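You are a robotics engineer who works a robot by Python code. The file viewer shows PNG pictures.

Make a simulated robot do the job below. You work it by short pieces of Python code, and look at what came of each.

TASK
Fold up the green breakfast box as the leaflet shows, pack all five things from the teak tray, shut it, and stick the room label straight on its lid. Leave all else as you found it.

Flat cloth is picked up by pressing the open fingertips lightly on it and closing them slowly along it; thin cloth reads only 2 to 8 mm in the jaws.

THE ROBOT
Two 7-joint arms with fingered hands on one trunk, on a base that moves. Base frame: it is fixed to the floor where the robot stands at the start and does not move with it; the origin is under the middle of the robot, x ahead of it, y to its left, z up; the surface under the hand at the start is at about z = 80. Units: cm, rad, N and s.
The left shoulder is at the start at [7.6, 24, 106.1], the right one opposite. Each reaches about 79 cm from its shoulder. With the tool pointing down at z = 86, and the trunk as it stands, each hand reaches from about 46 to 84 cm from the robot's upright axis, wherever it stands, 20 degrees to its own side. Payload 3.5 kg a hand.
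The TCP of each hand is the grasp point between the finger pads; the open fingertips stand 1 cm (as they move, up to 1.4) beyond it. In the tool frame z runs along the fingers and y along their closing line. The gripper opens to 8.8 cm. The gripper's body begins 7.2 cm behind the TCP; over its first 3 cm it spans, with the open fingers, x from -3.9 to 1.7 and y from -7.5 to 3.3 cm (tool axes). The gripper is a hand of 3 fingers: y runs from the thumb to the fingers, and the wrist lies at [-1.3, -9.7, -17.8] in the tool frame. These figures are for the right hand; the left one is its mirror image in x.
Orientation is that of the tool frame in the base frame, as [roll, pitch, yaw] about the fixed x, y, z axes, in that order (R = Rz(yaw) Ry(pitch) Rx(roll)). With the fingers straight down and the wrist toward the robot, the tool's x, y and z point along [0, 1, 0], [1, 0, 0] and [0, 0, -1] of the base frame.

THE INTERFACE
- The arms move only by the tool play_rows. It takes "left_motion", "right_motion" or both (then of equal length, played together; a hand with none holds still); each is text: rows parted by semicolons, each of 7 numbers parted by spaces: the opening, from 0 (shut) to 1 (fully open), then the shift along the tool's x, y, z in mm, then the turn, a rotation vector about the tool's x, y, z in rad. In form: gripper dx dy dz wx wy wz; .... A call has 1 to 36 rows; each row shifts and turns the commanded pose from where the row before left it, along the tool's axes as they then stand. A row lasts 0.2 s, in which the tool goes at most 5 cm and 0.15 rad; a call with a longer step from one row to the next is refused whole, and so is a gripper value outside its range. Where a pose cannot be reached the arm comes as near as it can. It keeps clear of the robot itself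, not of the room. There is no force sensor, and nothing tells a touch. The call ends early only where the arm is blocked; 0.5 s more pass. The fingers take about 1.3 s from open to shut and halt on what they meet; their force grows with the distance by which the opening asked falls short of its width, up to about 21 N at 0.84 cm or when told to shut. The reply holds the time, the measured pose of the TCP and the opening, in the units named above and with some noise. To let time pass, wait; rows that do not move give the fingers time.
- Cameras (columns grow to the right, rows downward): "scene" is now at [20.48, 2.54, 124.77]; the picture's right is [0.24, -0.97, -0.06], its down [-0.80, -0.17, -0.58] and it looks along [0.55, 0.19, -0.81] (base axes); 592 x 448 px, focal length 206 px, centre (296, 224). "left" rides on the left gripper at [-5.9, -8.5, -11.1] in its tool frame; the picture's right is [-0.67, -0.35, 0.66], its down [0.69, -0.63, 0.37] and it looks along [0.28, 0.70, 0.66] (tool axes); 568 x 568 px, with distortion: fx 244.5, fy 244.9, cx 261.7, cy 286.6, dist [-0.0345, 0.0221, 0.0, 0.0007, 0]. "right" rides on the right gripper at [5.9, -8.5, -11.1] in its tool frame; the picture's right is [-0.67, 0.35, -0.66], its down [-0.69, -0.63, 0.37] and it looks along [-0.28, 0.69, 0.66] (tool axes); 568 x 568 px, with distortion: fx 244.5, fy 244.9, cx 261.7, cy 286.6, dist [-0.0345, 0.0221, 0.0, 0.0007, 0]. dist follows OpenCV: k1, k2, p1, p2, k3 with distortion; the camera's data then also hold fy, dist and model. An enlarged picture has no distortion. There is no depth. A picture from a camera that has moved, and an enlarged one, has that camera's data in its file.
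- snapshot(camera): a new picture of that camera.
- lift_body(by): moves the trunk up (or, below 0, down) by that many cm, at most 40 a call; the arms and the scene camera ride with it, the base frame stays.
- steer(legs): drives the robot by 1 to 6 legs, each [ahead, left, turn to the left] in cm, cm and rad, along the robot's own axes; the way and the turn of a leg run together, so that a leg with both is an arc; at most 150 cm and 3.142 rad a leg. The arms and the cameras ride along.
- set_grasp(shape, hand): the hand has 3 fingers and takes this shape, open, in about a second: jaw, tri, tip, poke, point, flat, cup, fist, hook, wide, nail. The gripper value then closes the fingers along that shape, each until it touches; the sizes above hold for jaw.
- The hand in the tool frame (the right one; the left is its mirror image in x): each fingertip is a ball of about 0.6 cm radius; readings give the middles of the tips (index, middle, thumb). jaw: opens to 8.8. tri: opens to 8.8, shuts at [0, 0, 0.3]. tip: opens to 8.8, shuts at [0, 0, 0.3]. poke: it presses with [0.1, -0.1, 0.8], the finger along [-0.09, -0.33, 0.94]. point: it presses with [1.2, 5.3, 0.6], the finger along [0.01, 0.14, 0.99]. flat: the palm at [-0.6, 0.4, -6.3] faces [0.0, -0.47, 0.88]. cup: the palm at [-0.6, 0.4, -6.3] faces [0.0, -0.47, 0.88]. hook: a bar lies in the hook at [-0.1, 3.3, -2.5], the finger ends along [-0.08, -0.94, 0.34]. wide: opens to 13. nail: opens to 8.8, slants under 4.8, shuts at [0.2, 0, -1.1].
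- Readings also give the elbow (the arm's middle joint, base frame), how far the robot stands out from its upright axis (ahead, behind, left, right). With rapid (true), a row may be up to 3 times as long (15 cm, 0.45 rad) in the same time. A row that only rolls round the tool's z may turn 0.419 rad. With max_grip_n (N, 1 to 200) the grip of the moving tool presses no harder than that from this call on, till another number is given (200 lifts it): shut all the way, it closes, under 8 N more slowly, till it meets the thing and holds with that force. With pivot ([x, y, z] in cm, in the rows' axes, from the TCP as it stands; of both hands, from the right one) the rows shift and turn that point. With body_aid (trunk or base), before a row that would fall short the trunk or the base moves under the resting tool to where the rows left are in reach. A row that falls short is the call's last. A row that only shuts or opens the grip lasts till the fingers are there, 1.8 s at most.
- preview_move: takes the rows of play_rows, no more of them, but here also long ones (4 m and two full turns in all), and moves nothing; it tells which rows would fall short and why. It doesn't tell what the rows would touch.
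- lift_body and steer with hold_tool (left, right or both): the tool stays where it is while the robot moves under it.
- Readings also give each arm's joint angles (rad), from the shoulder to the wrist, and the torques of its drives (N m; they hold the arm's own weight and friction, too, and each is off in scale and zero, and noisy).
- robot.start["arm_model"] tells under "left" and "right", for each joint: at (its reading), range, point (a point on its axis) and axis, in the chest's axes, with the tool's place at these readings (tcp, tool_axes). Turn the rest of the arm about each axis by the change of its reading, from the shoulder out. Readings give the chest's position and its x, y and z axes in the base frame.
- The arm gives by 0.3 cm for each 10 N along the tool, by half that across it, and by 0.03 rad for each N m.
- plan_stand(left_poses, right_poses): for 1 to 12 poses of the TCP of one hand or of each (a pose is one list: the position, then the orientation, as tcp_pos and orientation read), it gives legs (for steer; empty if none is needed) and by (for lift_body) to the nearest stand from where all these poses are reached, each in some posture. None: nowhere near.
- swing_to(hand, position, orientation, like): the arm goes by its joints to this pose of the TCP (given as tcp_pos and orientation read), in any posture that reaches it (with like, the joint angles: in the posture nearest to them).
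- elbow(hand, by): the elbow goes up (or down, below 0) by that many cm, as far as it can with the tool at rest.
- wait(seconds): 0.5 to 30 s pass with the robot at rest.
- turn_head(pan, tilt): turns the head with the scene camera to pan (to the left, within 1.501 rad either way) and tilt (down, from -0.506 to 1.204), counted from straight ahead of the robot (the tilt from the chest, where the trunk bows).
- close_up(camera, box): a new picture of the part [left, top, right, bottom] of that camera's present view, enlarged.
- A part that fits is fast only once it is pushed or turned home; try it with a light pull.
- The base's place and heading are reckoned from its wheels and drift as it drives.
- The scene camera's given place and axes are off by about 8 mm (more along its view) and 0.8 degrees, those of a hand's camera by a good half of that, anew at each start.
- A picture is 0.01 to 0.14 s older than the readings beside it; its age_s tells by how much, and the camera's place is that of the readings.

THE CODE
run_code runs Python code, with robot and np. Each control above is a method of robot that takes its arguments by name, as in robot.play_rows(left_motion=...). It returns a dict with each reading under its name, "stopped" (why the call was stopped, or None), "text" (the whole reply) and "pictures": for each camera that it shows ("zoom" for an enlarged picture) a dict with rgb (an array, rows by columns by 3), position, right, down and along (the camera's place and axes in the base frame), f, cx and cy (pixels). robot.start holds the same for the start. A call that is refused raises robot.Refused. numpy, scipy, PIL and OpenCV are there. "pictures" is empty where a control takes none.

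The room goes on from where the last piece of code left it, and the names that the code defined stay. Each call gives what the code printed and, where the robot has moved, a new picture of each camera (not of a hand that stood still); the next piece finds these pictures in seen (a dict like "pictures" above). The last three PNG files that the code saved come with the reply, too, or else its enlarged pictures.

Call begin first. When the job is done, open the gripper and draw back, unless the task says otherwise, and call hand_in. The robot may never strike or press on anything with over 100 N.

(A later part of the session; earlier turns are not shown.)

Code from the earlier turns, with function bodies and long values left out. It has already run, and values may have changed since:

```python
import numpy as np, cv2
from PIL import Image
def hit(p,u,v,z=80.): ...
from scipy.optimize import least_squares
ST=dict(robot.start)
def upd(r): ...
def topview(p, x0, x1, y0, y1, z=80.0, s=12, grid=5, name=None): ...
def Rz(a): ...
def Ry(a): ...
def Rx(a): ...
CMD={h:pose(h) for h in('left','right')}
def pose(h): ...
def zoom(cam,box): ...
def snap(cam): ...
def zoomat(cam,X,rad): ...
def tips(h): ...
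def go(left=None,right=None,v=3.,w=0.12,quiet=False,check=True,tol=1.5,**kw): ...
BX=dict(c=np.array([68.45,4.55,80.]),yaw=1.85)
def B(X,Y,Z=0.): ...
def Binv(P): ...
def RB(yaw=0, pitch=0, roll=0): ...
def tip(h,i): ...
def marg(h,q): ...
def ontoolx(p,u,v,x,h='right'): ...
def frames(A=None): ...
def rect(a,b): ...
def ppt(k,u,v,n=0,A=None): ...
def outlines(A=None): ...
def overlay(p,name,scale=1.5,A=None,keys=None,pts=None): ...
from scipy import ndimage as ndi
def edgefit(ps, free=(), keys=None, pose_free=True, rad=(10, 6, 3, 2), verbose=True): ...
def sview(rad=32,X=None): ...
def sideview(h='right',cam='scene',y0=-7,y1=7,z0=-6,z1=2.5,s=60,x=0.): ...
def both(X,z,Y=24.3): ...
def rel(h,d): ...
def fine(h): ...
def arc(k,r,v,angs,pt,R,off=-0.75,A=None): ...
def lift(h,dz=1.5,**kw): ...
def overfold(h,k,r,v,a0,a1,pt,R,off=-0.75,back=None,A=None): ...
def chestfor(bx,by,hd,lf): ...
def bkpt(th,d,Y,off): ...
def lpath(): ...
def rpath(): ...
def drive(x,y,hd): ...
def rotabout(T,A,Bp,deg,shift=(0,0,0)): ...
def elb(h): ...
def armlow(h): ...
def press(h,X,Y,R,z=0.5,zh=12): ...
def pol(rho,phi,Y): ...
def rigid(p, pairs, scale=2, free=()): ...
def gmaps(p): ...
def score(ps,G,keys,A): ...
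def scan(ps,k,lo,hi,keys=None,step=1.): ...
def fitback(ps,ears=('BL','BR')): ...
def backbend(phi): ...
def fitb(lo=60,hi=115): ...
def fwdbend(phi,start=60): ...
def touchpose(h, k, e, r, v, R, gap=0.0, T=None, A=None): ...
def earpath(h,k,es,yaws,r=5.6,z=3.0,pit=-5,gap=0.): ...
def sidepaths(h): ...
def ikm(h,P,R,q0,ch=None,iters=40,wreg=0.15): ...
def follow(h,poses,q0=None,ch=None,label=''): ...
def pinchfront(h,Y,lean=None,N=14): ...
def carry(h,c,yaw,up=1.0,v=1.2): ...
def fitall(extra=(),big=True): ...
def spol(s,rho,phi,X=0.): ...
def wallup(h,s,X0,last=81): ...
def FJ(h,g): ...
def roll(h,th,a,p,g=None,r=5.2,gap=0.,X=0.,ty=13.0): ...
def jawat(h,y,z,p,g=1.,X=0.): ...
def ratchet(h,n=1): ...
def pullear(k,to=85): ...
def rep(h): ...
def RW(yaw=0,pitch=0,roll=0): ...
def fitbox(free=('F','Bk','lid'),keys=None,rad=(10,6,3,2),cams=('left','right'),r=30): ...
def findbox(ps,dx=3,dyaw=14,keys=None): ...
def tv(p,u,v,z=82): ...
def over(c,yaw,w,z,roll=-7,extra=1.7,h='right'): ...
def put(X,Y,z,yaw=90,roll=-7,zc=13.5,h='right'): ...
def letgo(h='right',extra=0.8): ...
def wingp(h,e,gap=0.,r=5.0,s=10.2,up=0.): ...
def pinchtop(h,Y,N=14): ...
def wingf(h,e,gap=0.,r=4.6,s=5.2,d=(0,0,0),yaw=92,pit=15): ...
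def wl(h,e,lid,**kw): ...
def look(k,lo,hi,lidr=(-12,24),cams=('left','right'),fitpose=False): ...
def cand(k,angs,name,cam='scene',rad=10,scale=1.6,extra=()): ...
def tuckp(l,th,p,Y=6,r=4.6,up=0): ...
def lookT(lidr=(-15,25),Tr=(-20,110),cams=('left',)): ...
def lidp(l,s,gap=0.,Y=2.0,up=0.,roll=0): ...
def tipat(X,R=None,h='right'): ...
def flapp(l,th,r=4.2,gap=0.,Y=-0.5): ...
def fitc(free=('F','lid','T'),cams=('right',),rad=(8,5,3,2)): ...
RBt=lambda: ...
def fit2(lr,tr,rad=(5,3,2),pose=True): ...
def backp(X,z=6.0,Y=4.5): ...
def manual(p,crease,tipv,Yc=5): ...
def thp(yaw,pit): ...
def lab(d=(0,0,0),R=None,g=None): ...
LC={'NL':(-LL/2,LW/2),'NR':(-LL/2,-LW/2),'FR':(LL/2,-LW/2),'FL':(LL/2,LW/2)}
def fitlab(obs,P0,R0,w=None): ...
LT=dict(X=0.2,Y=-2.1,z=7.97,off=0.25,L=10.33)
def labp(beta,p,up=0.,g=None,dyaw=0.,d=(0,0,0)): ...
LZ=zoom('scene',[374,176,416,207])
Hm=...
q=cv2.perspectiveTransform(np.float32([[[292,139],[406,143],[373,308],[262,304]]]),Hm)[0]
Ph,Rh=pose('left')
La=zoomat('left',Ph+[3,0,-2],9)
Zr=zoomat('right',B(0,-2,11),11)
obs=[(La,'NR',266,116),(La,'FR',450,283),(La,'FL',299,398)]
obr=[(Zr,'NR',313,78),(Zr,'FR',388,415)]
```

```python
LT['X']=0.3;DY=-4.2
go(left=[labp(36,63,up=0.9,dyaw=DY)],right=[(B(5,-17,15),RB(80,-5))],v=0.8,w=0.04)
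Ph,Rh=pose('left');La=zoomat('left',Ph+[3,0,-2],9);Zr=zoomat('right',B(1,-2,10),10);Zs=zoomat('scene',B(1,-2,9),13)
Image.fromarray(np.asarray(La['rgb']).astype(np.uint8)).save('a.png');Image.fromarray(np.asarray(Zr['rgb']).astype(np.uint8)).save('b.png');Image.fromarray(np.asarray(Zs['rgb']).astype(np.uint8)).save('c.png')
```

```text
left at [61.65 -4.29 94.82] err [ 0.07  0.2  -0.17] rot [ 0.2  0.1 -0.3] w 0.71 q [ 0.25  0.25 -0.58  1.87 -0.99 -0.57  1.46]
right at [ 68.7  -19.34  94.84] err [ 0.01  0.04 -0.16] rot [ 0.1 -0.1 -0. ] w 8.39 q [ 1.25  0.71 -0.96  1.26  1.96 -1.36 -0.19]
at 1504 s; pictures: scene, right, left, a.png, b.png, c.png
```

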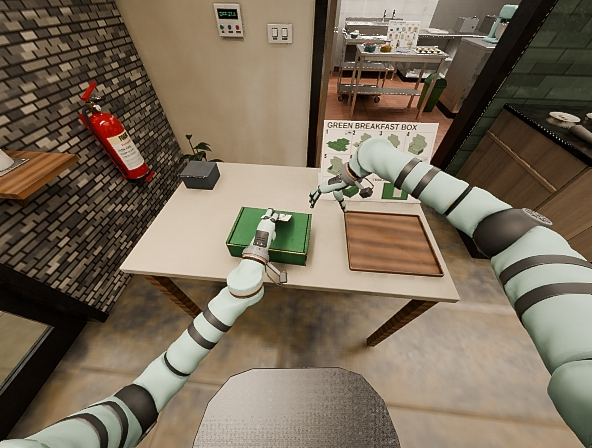

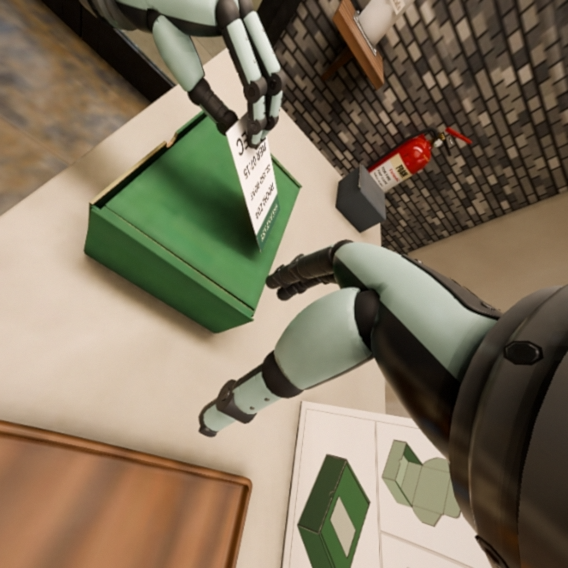

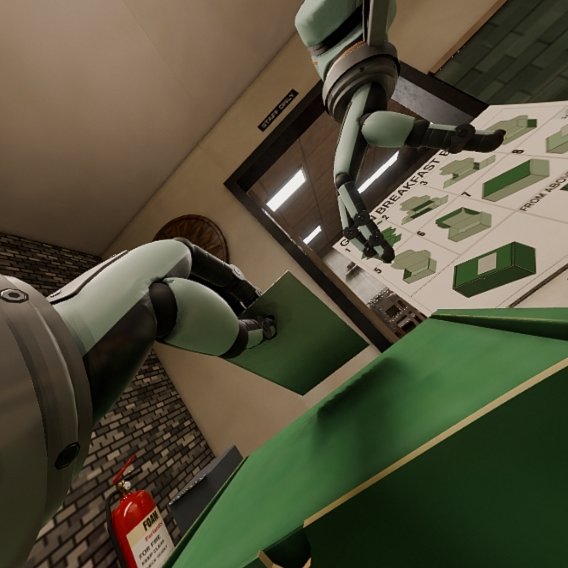

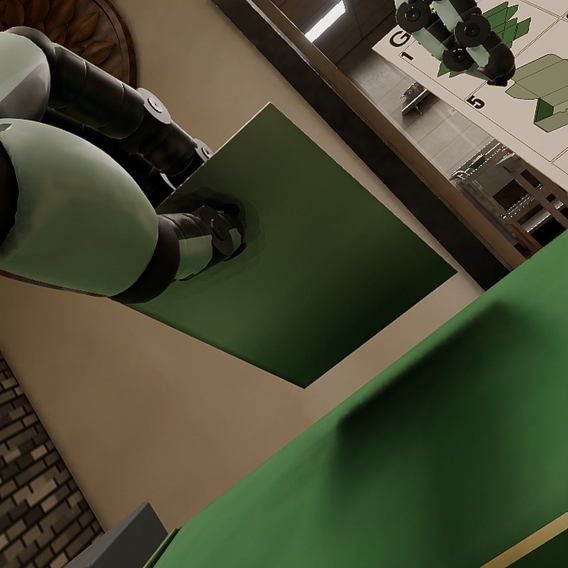

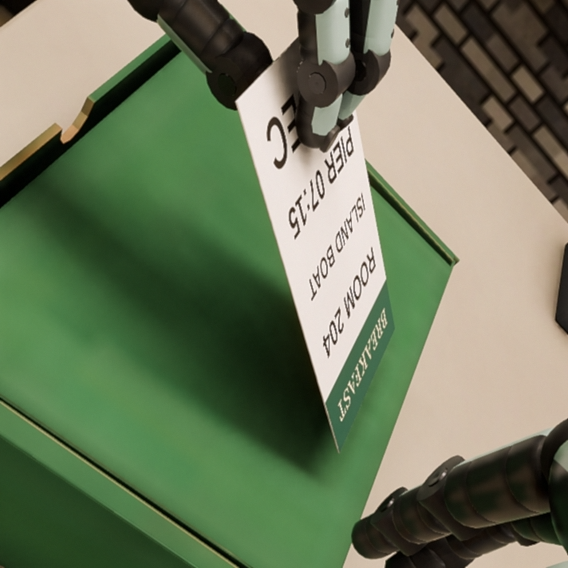

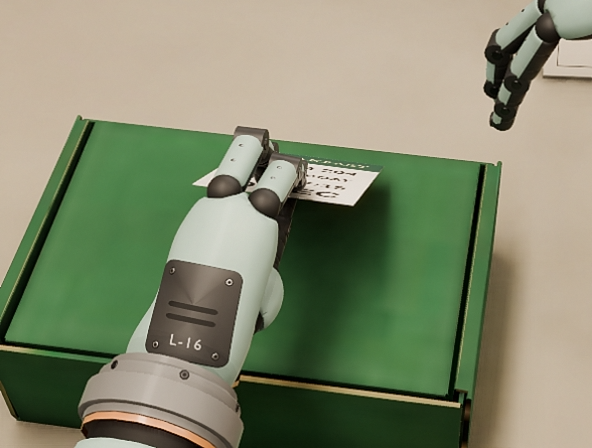

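```python
obs=[(La,'NR',271,102),(La,'FR',457,271),(La,'FL',305,388)]
obr=[(Zr,'NR',236,100),(Zr,'FR',338,453),(Zr,'FL',395,329)]
obz=[(Zs,'NR',355,206),(Zs,'FR',382,167),(Zs,'NL',192,184)]
for o in(obs,obr,obz,obs+obr+obz):
    P,R=fitlab(o,Ph+[3.5,0,-2.7],Ry(36))
    print({k:Binv(P+R@np.r_[v,0]).round(2).tolist() for k,v in LC.items()})
print('lid back edge, right cam',Binv(hit(Zr,447,283,87.95)).round(2),Binv(hit(Zr,346,560,87.95)).round(2))
print('lid corners, scene',[Binv(hit(Zs,u,v,z)).round(2).tolist() for u,v,z in((95,121,87.95),(478,163,87.95),(446,394,87.75),(3,340,87.75))])
```

```text
label [65.6  -4.38 92.84] rpy [ 0.8 36.9 -0.7] res 0.0
{'NL': [-2.92, 1.84, 16.39], 'NR': [-2.99, -5.91, 16.31], 'FR': [6.36, -5.92, 9.28], 'FL': [6.43, 1.83, 9.36]}
label [65.22 -4.02 92.5 ] rpy [ 1.6 37.2 -0.8] res 0.0
{'NL': [-3.24, 2.21, 16.13], 'NR': [-3.39, -5.54, 15.96], 'FR': [5.92, -5.56, 8.88], 'FL': [6.08, 2.18, 9.05]}
label [65.26 -4.5  92.36] rpy [ 2.2 37.5  0.4] res 0.0
{'NL': [-3.24, 1.62, 16.04], 'NR': [-3.27, -6.12, 15.8], 'FR': [6.0, -5.95, 8.68], 'FL': [6.04, 1.8, 8.92]}
label [65.14 -4.46 92.77] rpy [ 1.4 36.8 -0.3] res 5.2
{'NL': [-3.39, 1.72, 16.36], 'NR': [-3.45, -6.03, 16.2], 'FR': [5.92, -5.96, 9.19], 'FL': [5.98, 1.79, 9.34]}
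lid back edge, right cam [8.32 9.78 7.95] [ 8.28 -8.59  7.95]
lid corners, scene [[7.87, 11.25, 7.95], [7.79, -11.18, 7.95], [-7.7, -11.18, 7.75], [-7.73, 11.24, 7.75]]
at 1504 s; pictures: none, as the robot has not moved
```

```python
LT['X']=0.15
go(left=[labp(36,63,up=-0.1,dyaw=DY),labp(28,60,up=-0.1,dyaw=DY+0.2),labp(20,56,up=-0.1,dyaw=DY+0.4),labp(14,52,up=-0.1,dyaw=DY+0.6)],v=0.5,w=0.04)
print(Binv(tips('left')),ST['left_gripper_width'])
Zr=zoomat('right',B(1,-2,9),10);Zs=zoomat('scene',B(1,-2,9),13)
I1=topview(Zr,54,75,-14,6,z=88.3,s=30,grid=2);I2=topview(Zs,54,75,-14,6,z=88.3,s=30,grid=2)
Image.fromarray(np.asarray(Zr['rgb']).astype(np.uint8)).save('b.png');Image.fromarray(np.asarray(Zs['rgb']).astype(np.uint8)).save('c.png')
```

```text
left at [59.88 -4.49 90.28] err [ 0.11 -0.02 -0.15] rot [ 0.3 -0.2 -0.4] w 0.68 q [ 0.22  0.28 -0.63  1.89 -0.7  -0.69  1.28]
[[-3.26 -2.73 11.01]
 [-3.11 -1.37 11.03]
 [-3.9  -2.23 10.21]] 0.68
at 1507 s; pictures: scene, left, b.png, c.png
```

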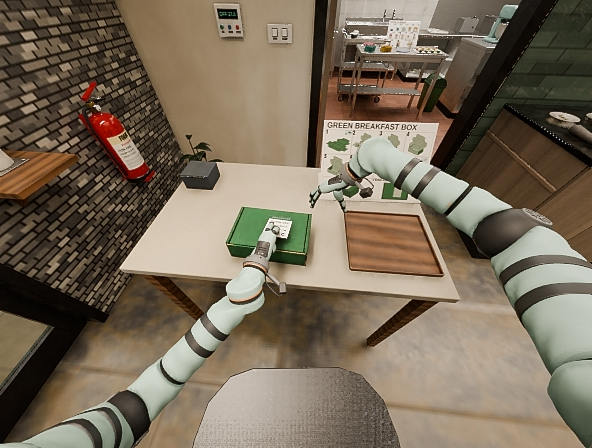

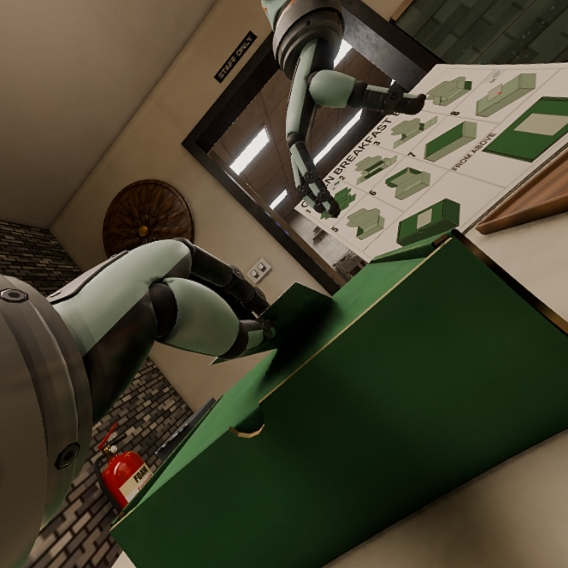

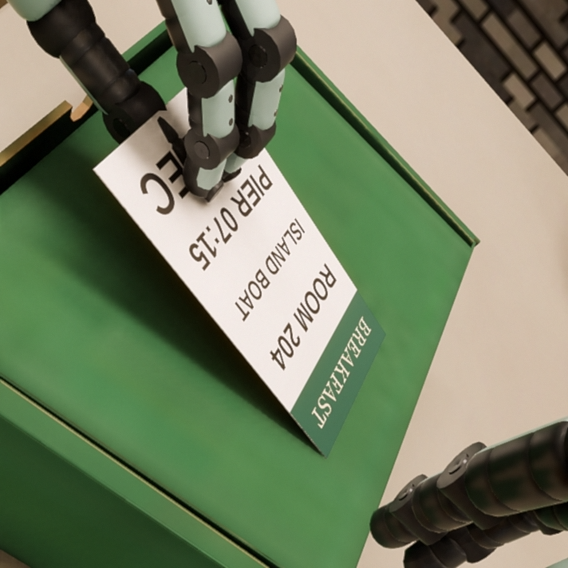

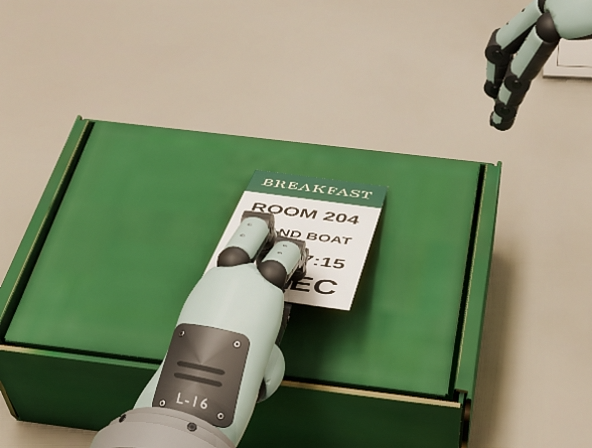

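```python
obr=[(Zr,'NR',93,169),(Zr,'FR',326,458),(Zr,'FL',386,334)]
obz=[(Zs,'NR',349,310),(Zs,'FR',387,186),(Zs,'FL',254,170)]
for o in(obr,obz,obr+obz):
    P,R=fitlab(o,B(0,-2,9.3),Ry(14))
    print({k:Binv(P+R@np.r_[v,0]).round(2).tolist() for k,v in LC.items()})
print('far corners on lid',[Binv(hit(p,u,v,87.95)).round(2).tolist() for p,k,u,v in obr[1:]+obz[1:]])
print('lid back edge, right cam',Binv(hit(Zr,467,265,87.95)).round(2),Binv(hit(Zr,358,562,87.95)).round(2))
```

```text
label [64.15 -4.03 88.87] rpy [ 0.6 15.2 -2. ] res 0.0
{'NL': [-5.28, 2.29, 10.45], 'NR': [-5.47, -5.46, 10.36], 'FR': [5.81, -5.71, 7.29], 'FL': [6.01, 2.04, 7.37]}
label [64.55 -4.54 88.44] rpy [-0.2 15.6 -1.7] res 0.0
{'NL': [-4.89, 1.76, 10.0], 'NR': [-5.02, -5.99, 10.02], 'FR': [6.25, -6.19, 6.88], 'FL': [6.38, 1.56, 6.86]}
label [64.08 -4.52 89.22] rpy [ 0.4 16.3 -1.3] res 4.7
{'NL': [-5.36, 1.73, 10.88], 'NR': [-5.45, -6.02, 10.84], 'FR': [5.78, -6.13, 7.55], 'FL': [5.87, 1.62, 7.6]}
far corners on lid [[5.55, -6.3, 7.95], [5.77, 1.29, 7.95], [5.29, -6.33, 7.95], [5.4, 1.25, 7.95]]
lid back edge, right cam [8.3  9.77 7.95] [ 8.23 -9.19  7.95]
at 1507 s; pictures: none, as the robot has not moved
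```

```python
LT['X']=0.3;LT['Y']=-1.72;DY=-2.4
go(left=[labp(14,52,up=-0.1,dyaw=DY),labp(9,50,up=-0.05,dyaw=DY)],v=0.3,w=0.02)
print(Binv(tips('left')),ST['left_gripper_width'])
Zr=zoomat('right',B(1,-2,9),10);Zs=zoomat('scene',B(1,-2,9),13)
I1=topview(Zr,54,75,-14,6,z=87.95,s=30,grid=2);I2=topview(Zs,54,75,-14,6,z=87.95,s=30,grid=2)
I=Image.new('RGB',(1200,630));I.paste(I1,(0,0));I.paste(I2,(600,0));I.save('a.png')
Image.fromarray(np.asarray(Zr['rgb']).astype(np.uint8)).save('b.png');Image.fromarray(np.asarray(Zs['rgb']).astype(np.uint8)).save('c.png')
```

```text
left at [59.6  -4.29 89.55] err [-0.15 -0.05 -0.05] rot [-0.1  0.  -0.4] w 0.72 q [ 0.22  0.28 -0.63  1.89 -0.65 -0.74  1.27]
[[-3.5  -2.51 10.25]
 [-3.33 -1.22 10.34]
 [-4.34 -1.96  9.4 ]] 0.72
at 1509 s; pictures: scene, left, a.png, b.png, c.png
```

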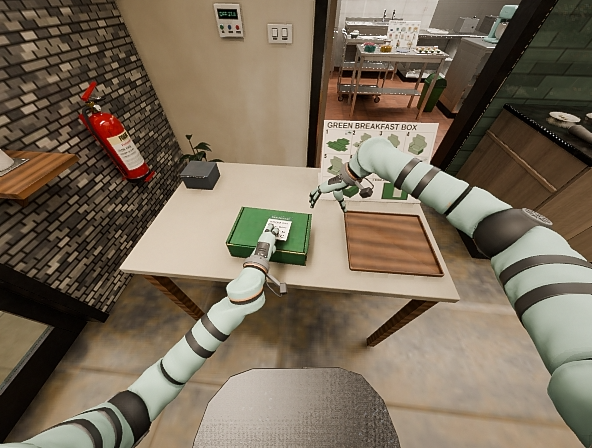

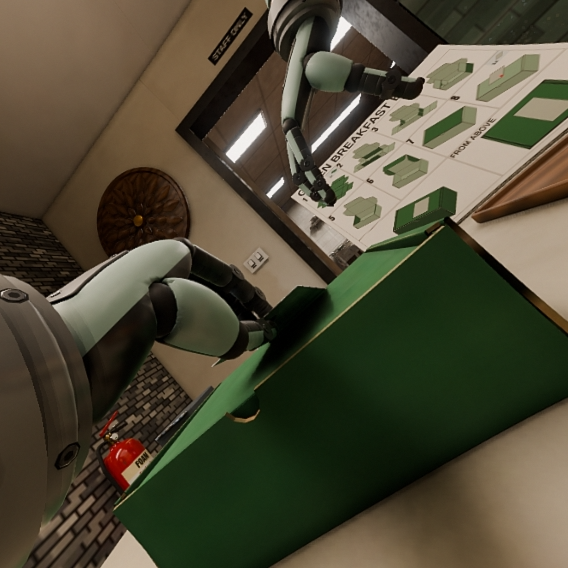

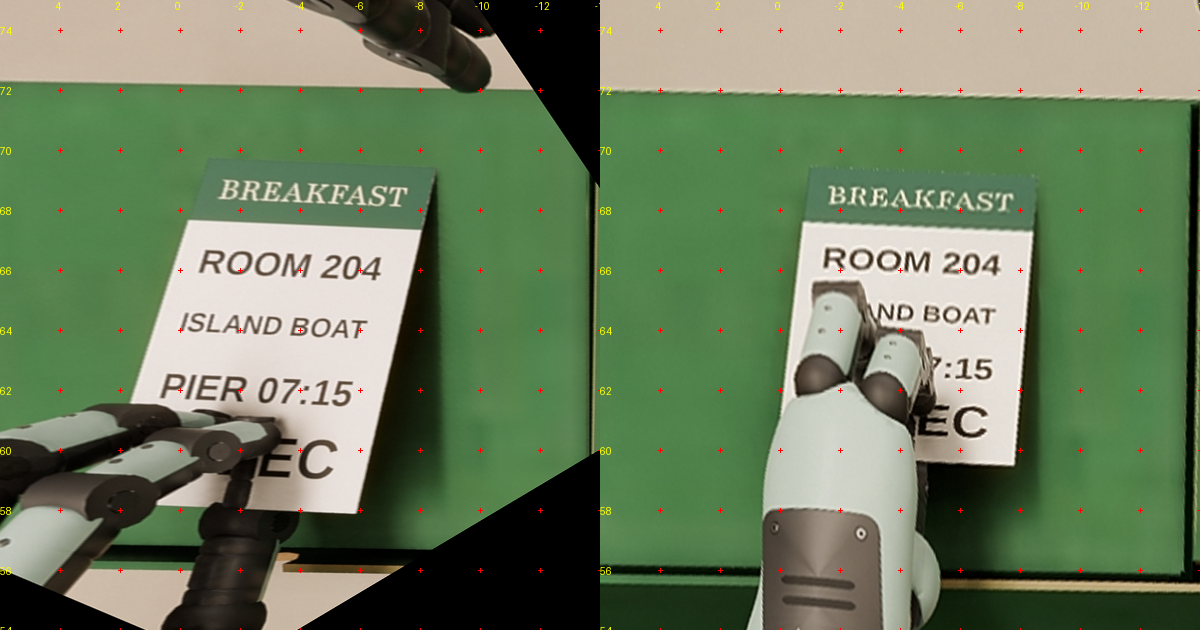

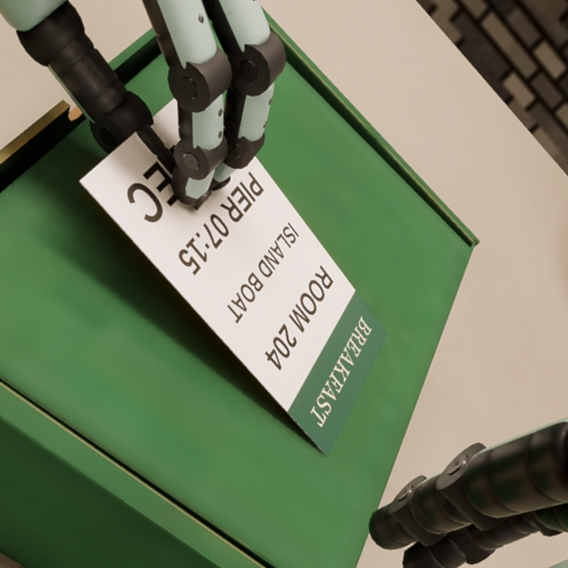

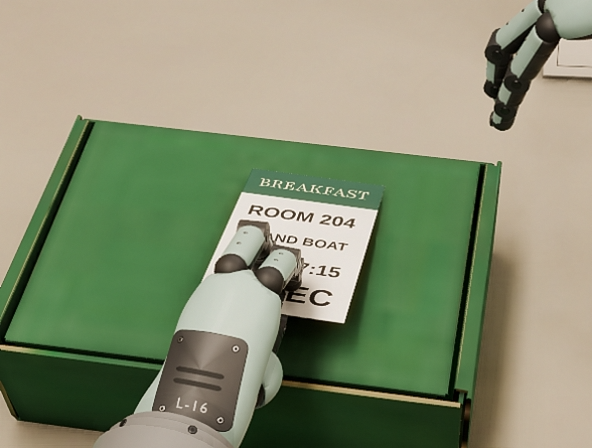

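```python
LT['Y']=-2.03
go(left=[labp(7,50,up=-0.05,dyaw=DY)],v=0.25,w=0.02)
print(Binv(tips('left')),ST['left_gripper_width'])
def labcheck(name='a.png',z=87.95,cam='right'):
    Zr=zoomat(cam,B(1,-2,8),11);Zs=zoomat('scene',B(0,-2,8),14)
    I1=topview(Zr,54,75,-15,5,z=z,s=30,grid=2);I2=topview(Zs,54,75,-15,5,z=z,s=30,grid=2)
    I=Image.new('RGB',(1200,630));I.paste(I1,(0,0));I.paste(I2,(600,0));I.save(name)
    for p in(Zr,Zs):
        T=np.asarray(topview(p,62,75,-8,-1.5,z=z,s=40,grid=0)).astype(float);b=ndi.gaussian_filter(T[...,2],1.0);out=[]
        for (r0,r1,sg) in((int((75-69.2)*40),int((75-66.3)*40),1),(int((75-73)*40),int((75-71)*40),-1)):
            gr=sg*np.gradient(b,axis=0)[r0:r1];rr=[]
            for c in range(8,b.shape[1]-8):
                col=gr[:,c];i=np.argmax(col);lo,hi=max(0,i-5),min(len(col),i+6);w=np.clip(col[lo:hi],0,None)**2;rr.append((c,r0+(w*np.arange(lo,hi)).sum()/w.sum()))
            rr=np.array(rr);s=least_squares(lambda x:x[0]+x[1]*rr[:,0]-rr[:,1],[np.median(rr[:,1]),0],loss='cauchy',f_scale=0.7).x;out.append(-np.degrees(np.arctan(s[1])))
        print('label edge %.2f lid edge %.2f -> %.2f'%(out[0],out[1],out[0]-out[1]))
labcheck()
```

```text
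left at [59.71 -4.38 89.29] err [0.02 0.17 0.05] rot [-0.1  0.  -0.4] w 0.79 q [ 0.22  0.27 -0.64  1.88 -0.67 -0.73  1.28]
[[-3.39 -2.6   9.99]
 [-3.25 -1.1  10.07]
 [-4.23 -2.05  9.14]] 0.79
label edge -1.60 lid edge -0.93 -> -0.68
label edge -1.62 lid edge -0.90 -> -0.71
at 1510 s; pictures: scene, left, a.png
```

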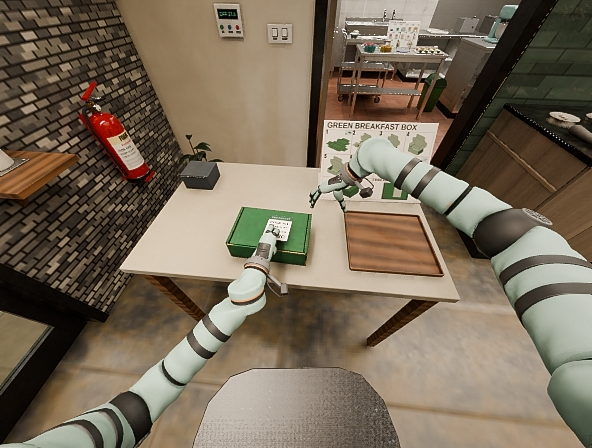

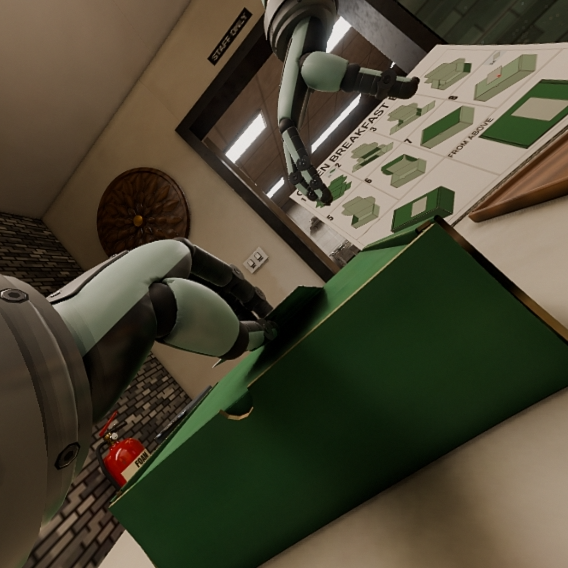

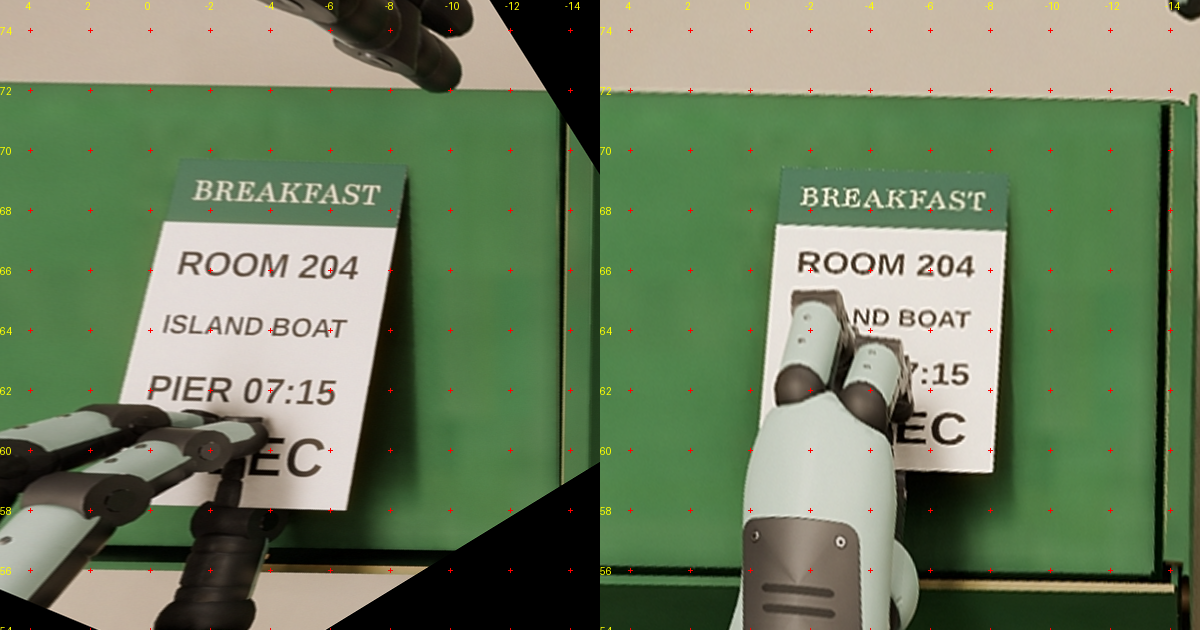

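```python
LT['Y']=-2.17
go(left=[labp(7,50,up=-0.05,dyaw=DY)],v=0.25,w=0.02,quiet=True);labcheck()
Rr=RB(88,0);Xp=4.4;Yp=-2.45
go(right=[(B(Xp+0.5,-12,14),Rr,0.42),(B(Xp,Yp,13),Rr),(B(Xp,Yp,10.6),Rr)],v=1.5,quiet=True);fine('right')
for z in(9.6,9.3,9.05,8.85,8.65):
    go(right=[(B(Xp,Yp,z),Rr)],v=0.3,quiet=True);zz=Binv(pose('right')[0])[2];print(z,Binv(pose('right')[0]).round(2),Binv(tips('right')).round(2).tolist())
    if zz-z>0.22: break
Zr=zoomat('right',B(1,-2,8),9);Zs=zoomat('scene',B(1,-2,9),13)
Image.fromarray(np.asarray(Zr['rgb']).astype(np.uint8)).save('b.png');Image.fromarray(np.asarray(Zs['rgb']).astype(np.uint8)).save('c.png')
```

```text
label edge -0.99 lid edge -0.92 -> -0.08
label edge -0.95 lid edge -0.90 -> -0.06
9.6 [ 4.2  -2.34  9.52] [[3.73, 0.09, 9.15], [5.17, 0.16, 9.19], [4.14, -4.93, 9.34]]
9.3 [ 4.31 -2.26  9.5 ] [[3.89, 0.2, 9.23], [5.29, 0.25, 9.18], [4.25, -4.85, 9.31]]
9.05 [ 4.31 -2.29  9.45] [[3.89, 0.17, 9.19], [5.29, 0.22, 9.14], [4.25, -4.87, 9.25]]
at 1516 s; pictures: scene, right, a.png, b.png, c.png
```

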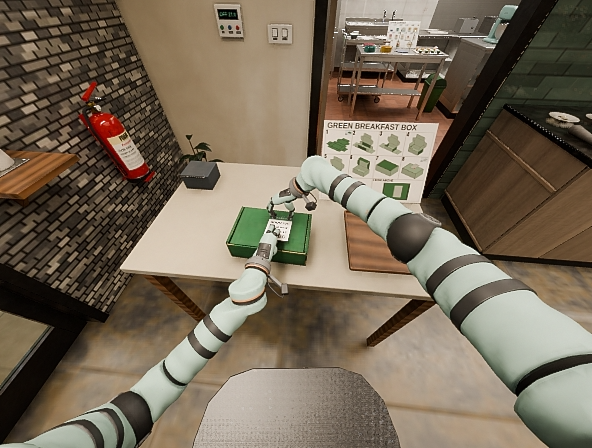

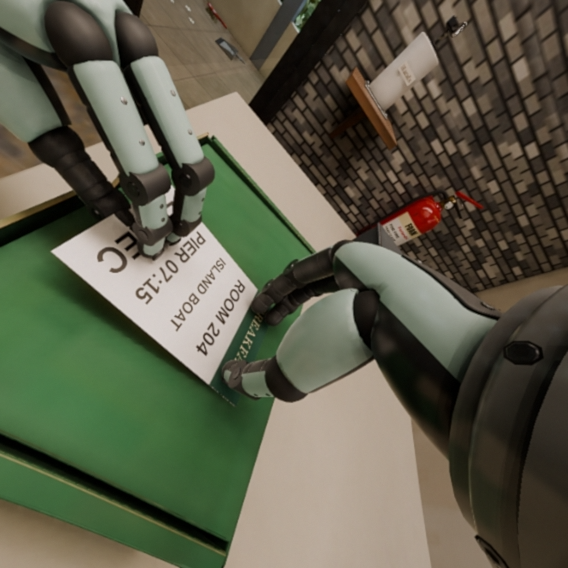

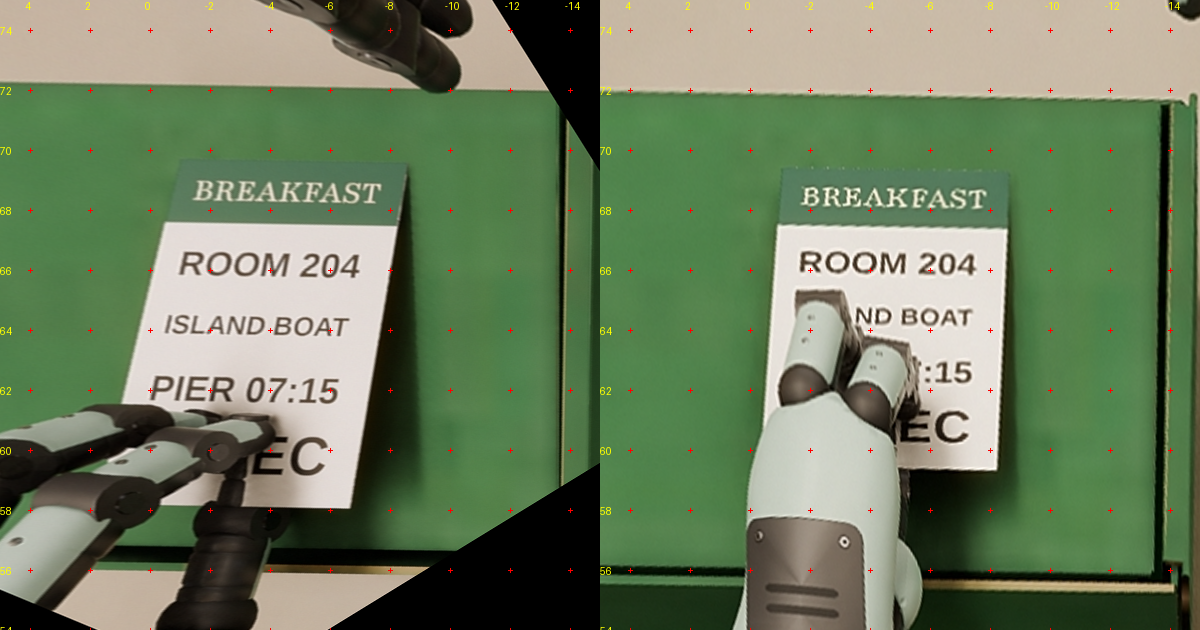

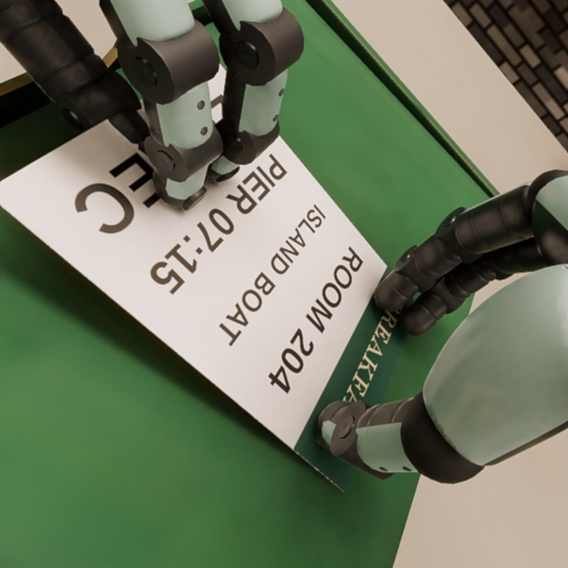

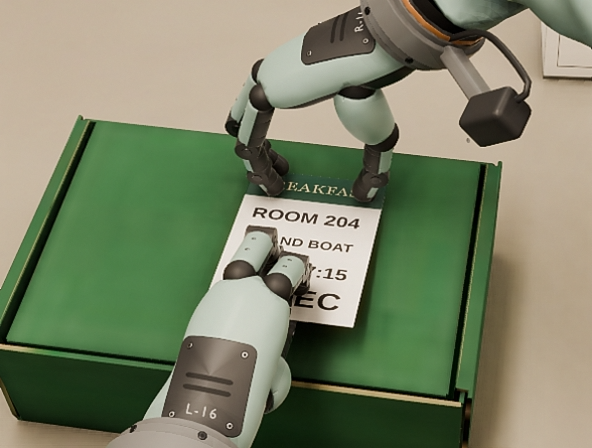

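```python
P,R=CMD['left'];ex=Rz(BX['yaw'])@np.array([1.,0,0])
go(left=[(P+R[:,1]*0.3,R,0.2)],v=0.5,quiet=True)
go(left=[(P+R[:,1]*0.8,R,0.2)],v=0.3,quiet=True)
print(ST['left_gripper_width'],Binv(tips('left')).round(2).tolist())
P,R=CMD['left']
go(left=[(P-ex*1.2,R),(P-ex*3.5+[0,0,0.1],R)],v=0.4,quiet=True)
print(ST['left_gripper_width'],Binv(tips('left')).round(2).tolist())
Zr=zoomat('right',B(-1,-2,8),9);Zs=zoomat('scene',B(1,-2,9),13)
```

```text
1.21 [[-2.82, -2.74, 10.34], [-2.68, -1.17, 10.48], [-4.1, -2.25, 8.75]]
1.73 [[-6.03, -2.97, 10.72], [-5.87, -1.45, 10.74], [-7.87, -2.36, 8.7]]
at 1521 s; pictures: scene, right, left, 1999_zoom.png, 2001_zoom.png
```

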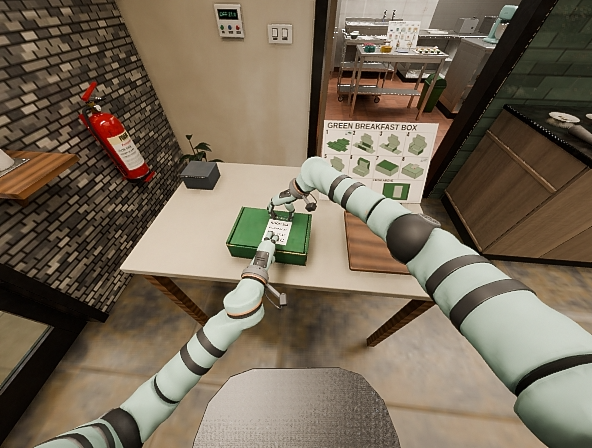

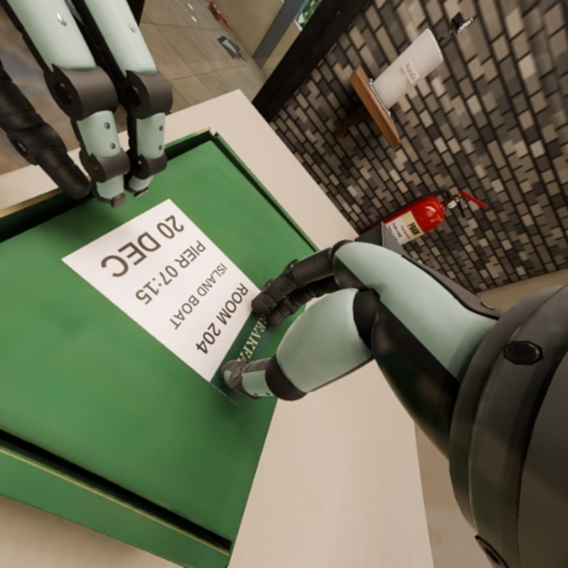

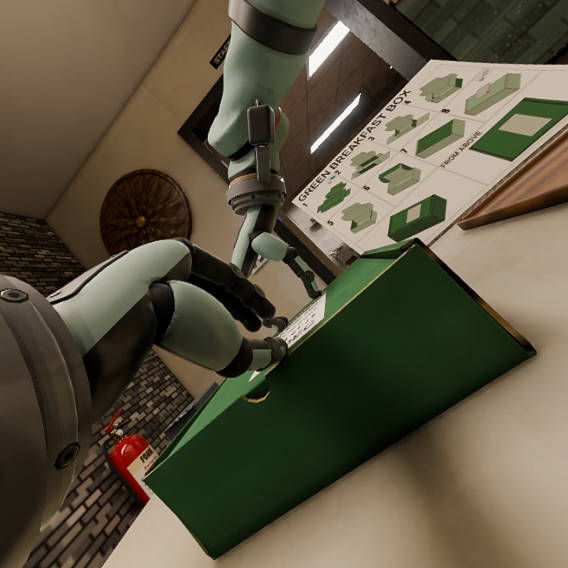

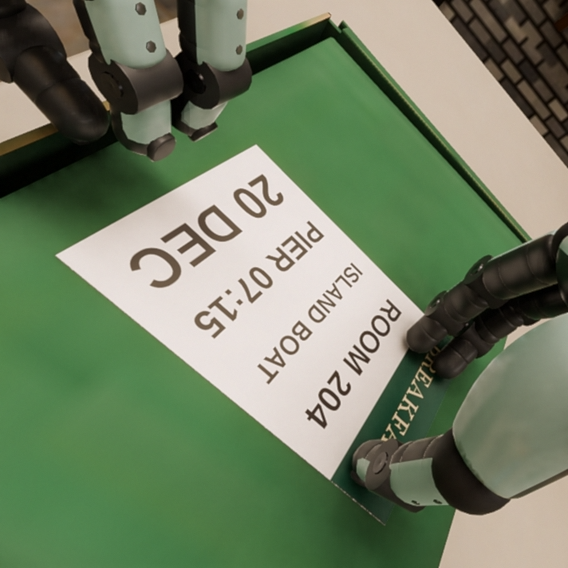

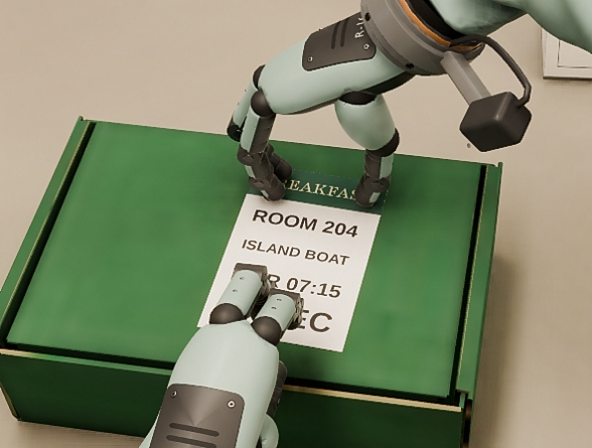

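```python
P,R=CMD['left']
go(left=[(P+[-0.5,0,2],R),(P+[0,4,7],R),(np.array([60,22,99]),RW(-15,35),1.0)],v=1.5,quiet=True)
def pressat(X,Y=-2.45,dz=0.6,R=None):
    R=Rr if R is None else R
    go(right=[(B(X,Y,10.8),R)],v=1.5,quiet=True);fine('right')
    z=9.4
    while z>7.6:
        go(right=[(B(X,Y,z),R)],v=0.4,quiet=True);zz=Binv(pose('right')[0])[2]
        if zz-z>dz-0.12: break
        z-=0.25
    upd(robot.wait(seconds=1.5));print(X,'cmd',round(z,2),'is',round(zz,2),Binv(tips('right')).round(2).tolist())
    go(right=[(B(X,Y,10.8),R)],v=0.8,quiet=True)
go(right=[(B(Xp,Yp,8.65),Rr)],v=0.3,quiet=True);upd(robot.wait(seconds=1.5));print(Binv(pose('right')[0]))
go(right=[(B(Xp,Yp,10.8),Rr)],v=0.8,quiet=True)
for X in(1.8,-0.4,-2.6,-4.8): pressat(X)
go(right=[(B(-3,-4,15),Rr),(B(4,-17,17),RB(80,-8),1.0)],v=1.5,quiet=True)
labcheck()
```

```text
[ 4.22 -2.4   8.98]
1.8 cmd 8.15 is 8.81 [[1.53, -0.05, 8.53], [2.88, -0.17, 8.49], [1.77, -5.12, 8.6]]
-0.4 cmd 8.15 is 8.8 [[-0.85, 0.03, 8.49], [0.52, -0.1, 8.49], [-0.4, -4.92, 8.52]]
-2.6 cmd 8.15 is 8.67 [[-3.13, 0.14, 8.37], [-1.7, 0.04, 8.43], [-2.73, -4.89, 8.44]]
-4.8 cmd 8.15 is 8.64 [[-5.21, 0.14, 8.49], [-3.71, 0.01, 8.48], [-4.85, -4.97, 8.51]]
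label edge -4.21 lid edge -0.82 -> -3.39
label edge -4.41 lid edge -0.91 -> -3.50
at 1567 s; pictures: scene, right, left, a.png
```

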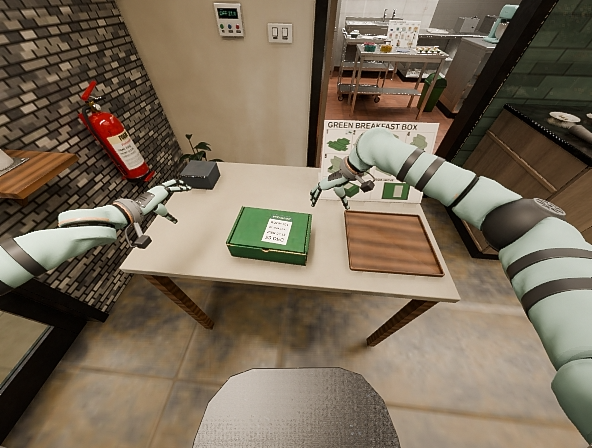

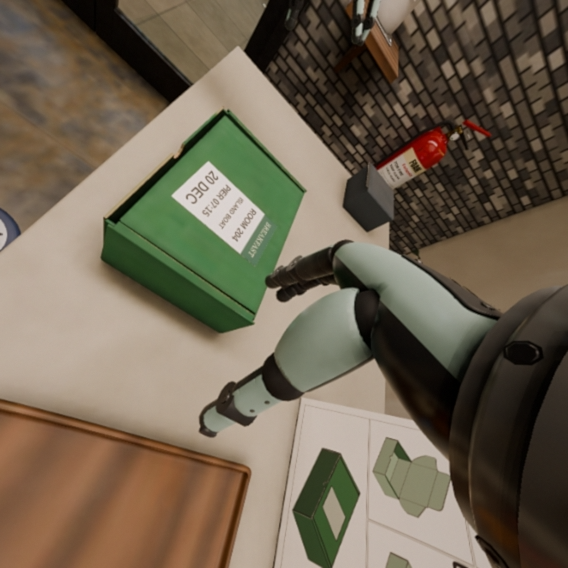

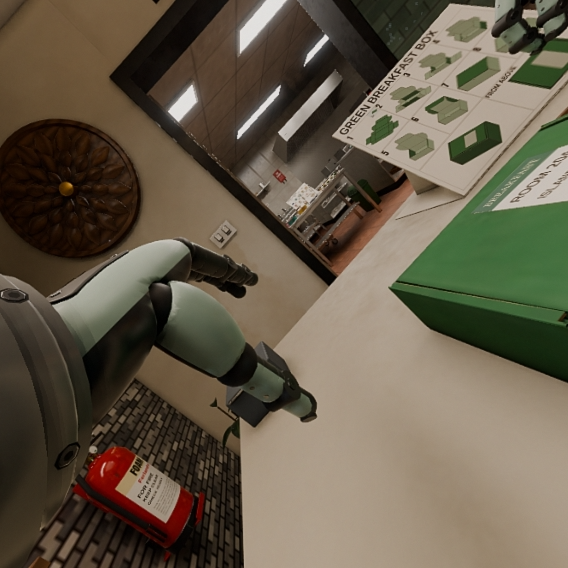

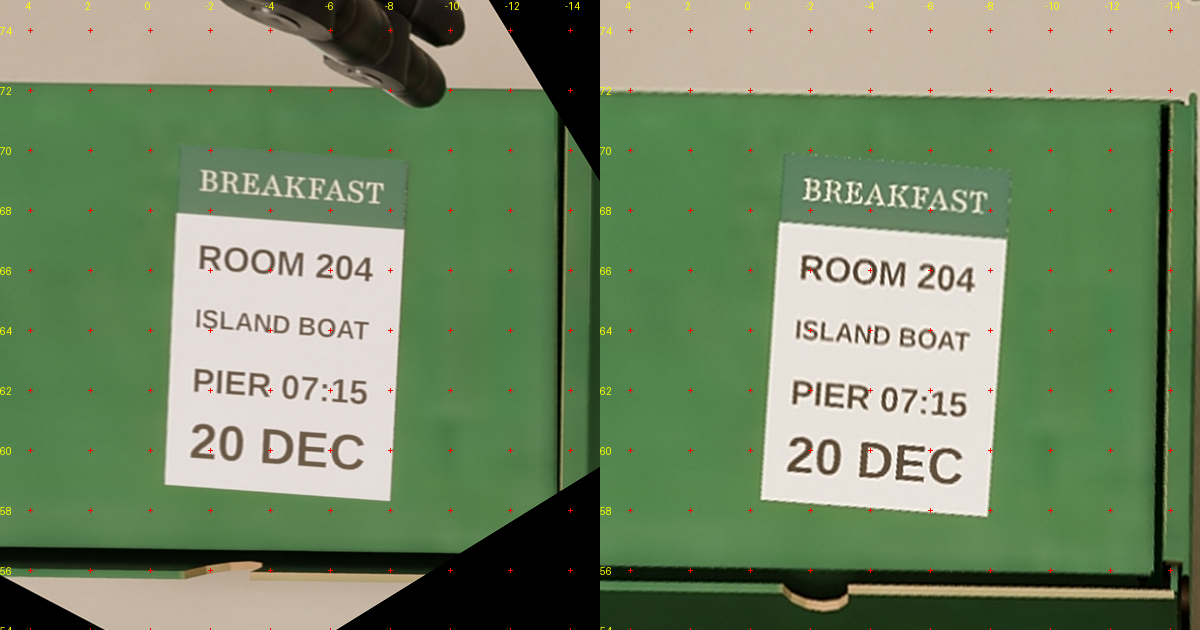

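```python
I1=topview(Zr,54,75,-15,5,z=87.9,s=30,grid=2);I2=topview(Zs,54,75,-15,5,z=87.9,s=30,grid=2)
I=Image.new('RGB',(1200,630));I.paste(I1,(0,0));I.paste(I2,(600,0));I.save('a.png')
Zq=zoomat('scene',B(1,-2,9),13);Image.fromarray(np.asarray(Zq['rgb']).astype(np.uint8)).save('b.png')
Zl=zoomat('left',B(0,0,8),10);Image.fromarray(np.asarray(Zl['rgb']).astype(np.uint8)).save('c.png')
```

```text
at 1567 s; pictures: a.png, b.png, c.png
```

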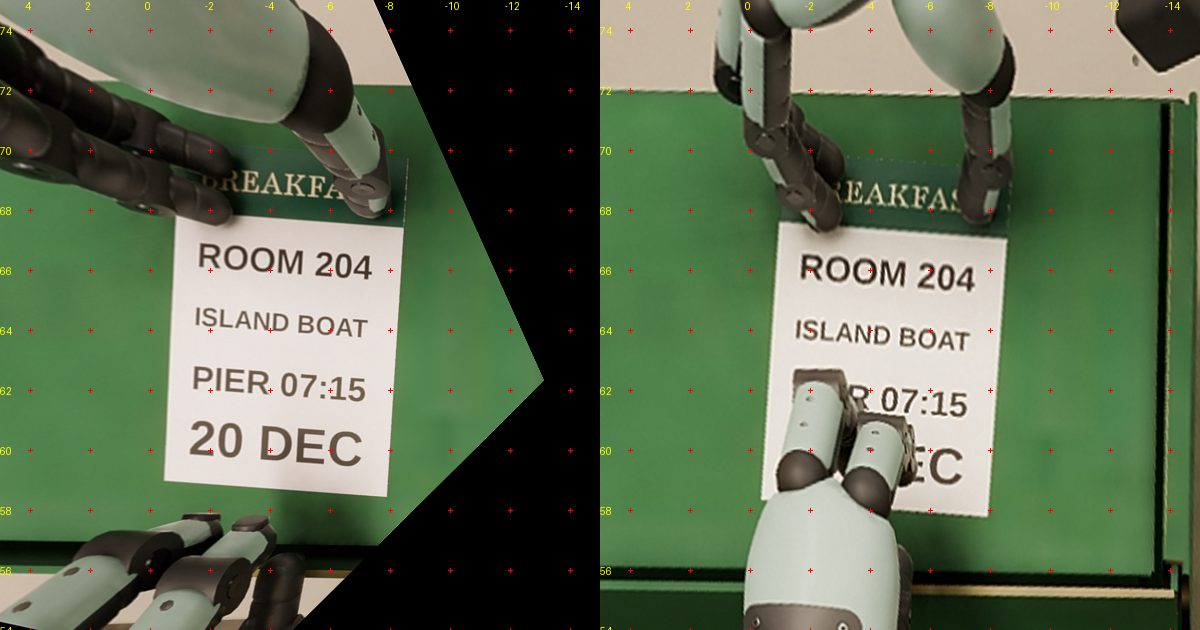

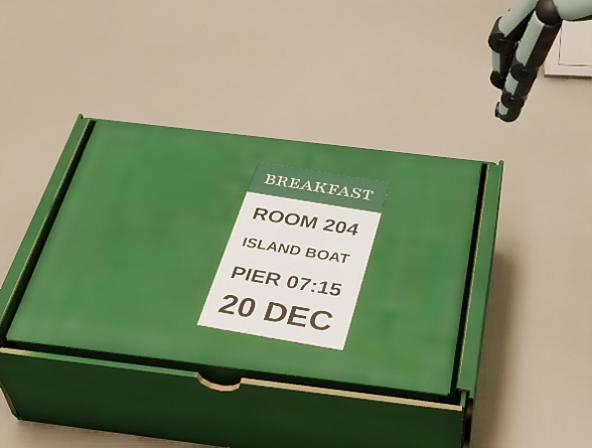

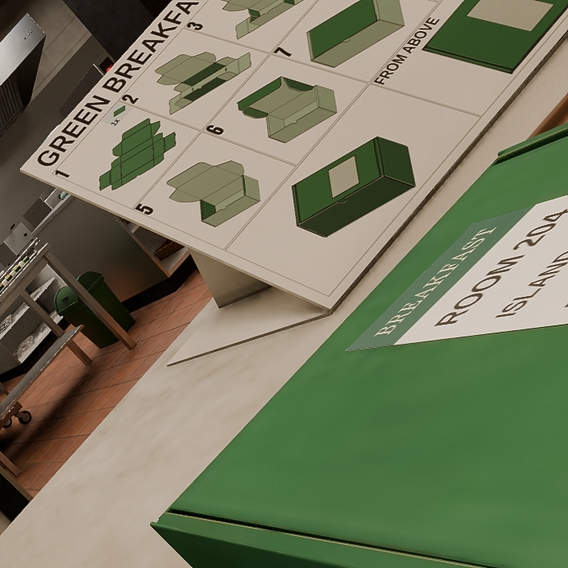

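```python
RLh=RB(-72,1)
go(left=[(B(-3,12,15),RLh,0.4),(B(-3,7.8,11),RLh)],v=1.8,quiet=True);fine('left')
z=9.2
while z>7.6:
    go(left=[(B(-3,7.8,z),RLh)],v=0.4,quiet=True);zz=Binv(pose('left')[0])[2]
    if zz-z>0.6: break
    z-=0.3
print('left',z,zz,Binv(tips('left')).round(2).tolist())
Rt=RB(20,1);Ct=(-0.05,-2.2)
go(right=[(B(0,-8,15),RB(40,1)),(B(*Ct,11),Rt)],v=1.8,quiet=True);fine('right')
z=9.2
while z>7.6:
    go(right=[(B(*Ct,z),Rt)],v=0.4,quiet=True);zz=Binv(pose('right')[0])[2]
    if zz-z>0.35: break
    z-=0.2
zt=z;print('right',z,zz,Binv(tips('right')).round(2).tolist())
Z0=zoomat('scene',B(0,-2,8),14);R0=zoomat('right',B(0,-2,8),10)
go(right=[(B(*Ct,zt),RB(24,1))],w=0.015,quiet=True);print(Binv(tips('right')).round(2).tolist())
Z1=zoomat('scene',B(0,-2,8),14);R1=zoomat('right',B(0,-2,8),10)
I=Image.new('RGB',(1200,630));I.paste(topview(R0,54,75,-15,5,z=87.9,s=30,grid=2),(0,0));I.paste(topview(R1,54,75,-15,5,z=87.9,s=30,grid=2),(600,0));I.save('a.png')
```

```text
left 7.999999999999997 8.730000000000004 [[-2.76, 5.34, 8.45], [-1.48, 5.8, 8.44], [-3.86, 10.03, 8.42]]
right 8.400000000000002 8.760000000000005 [[4.39, -0.22, 8.65], [4.93, -1.62, 8.62], [-4.93, -4.1, 8.43]]
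[[4.33, 0.01, 8.69], [4.96, -1.12, 8.64], [-4.69, -4.53, 8.41]]
at 1584 s; pictures: scene, right, left, a.png
```

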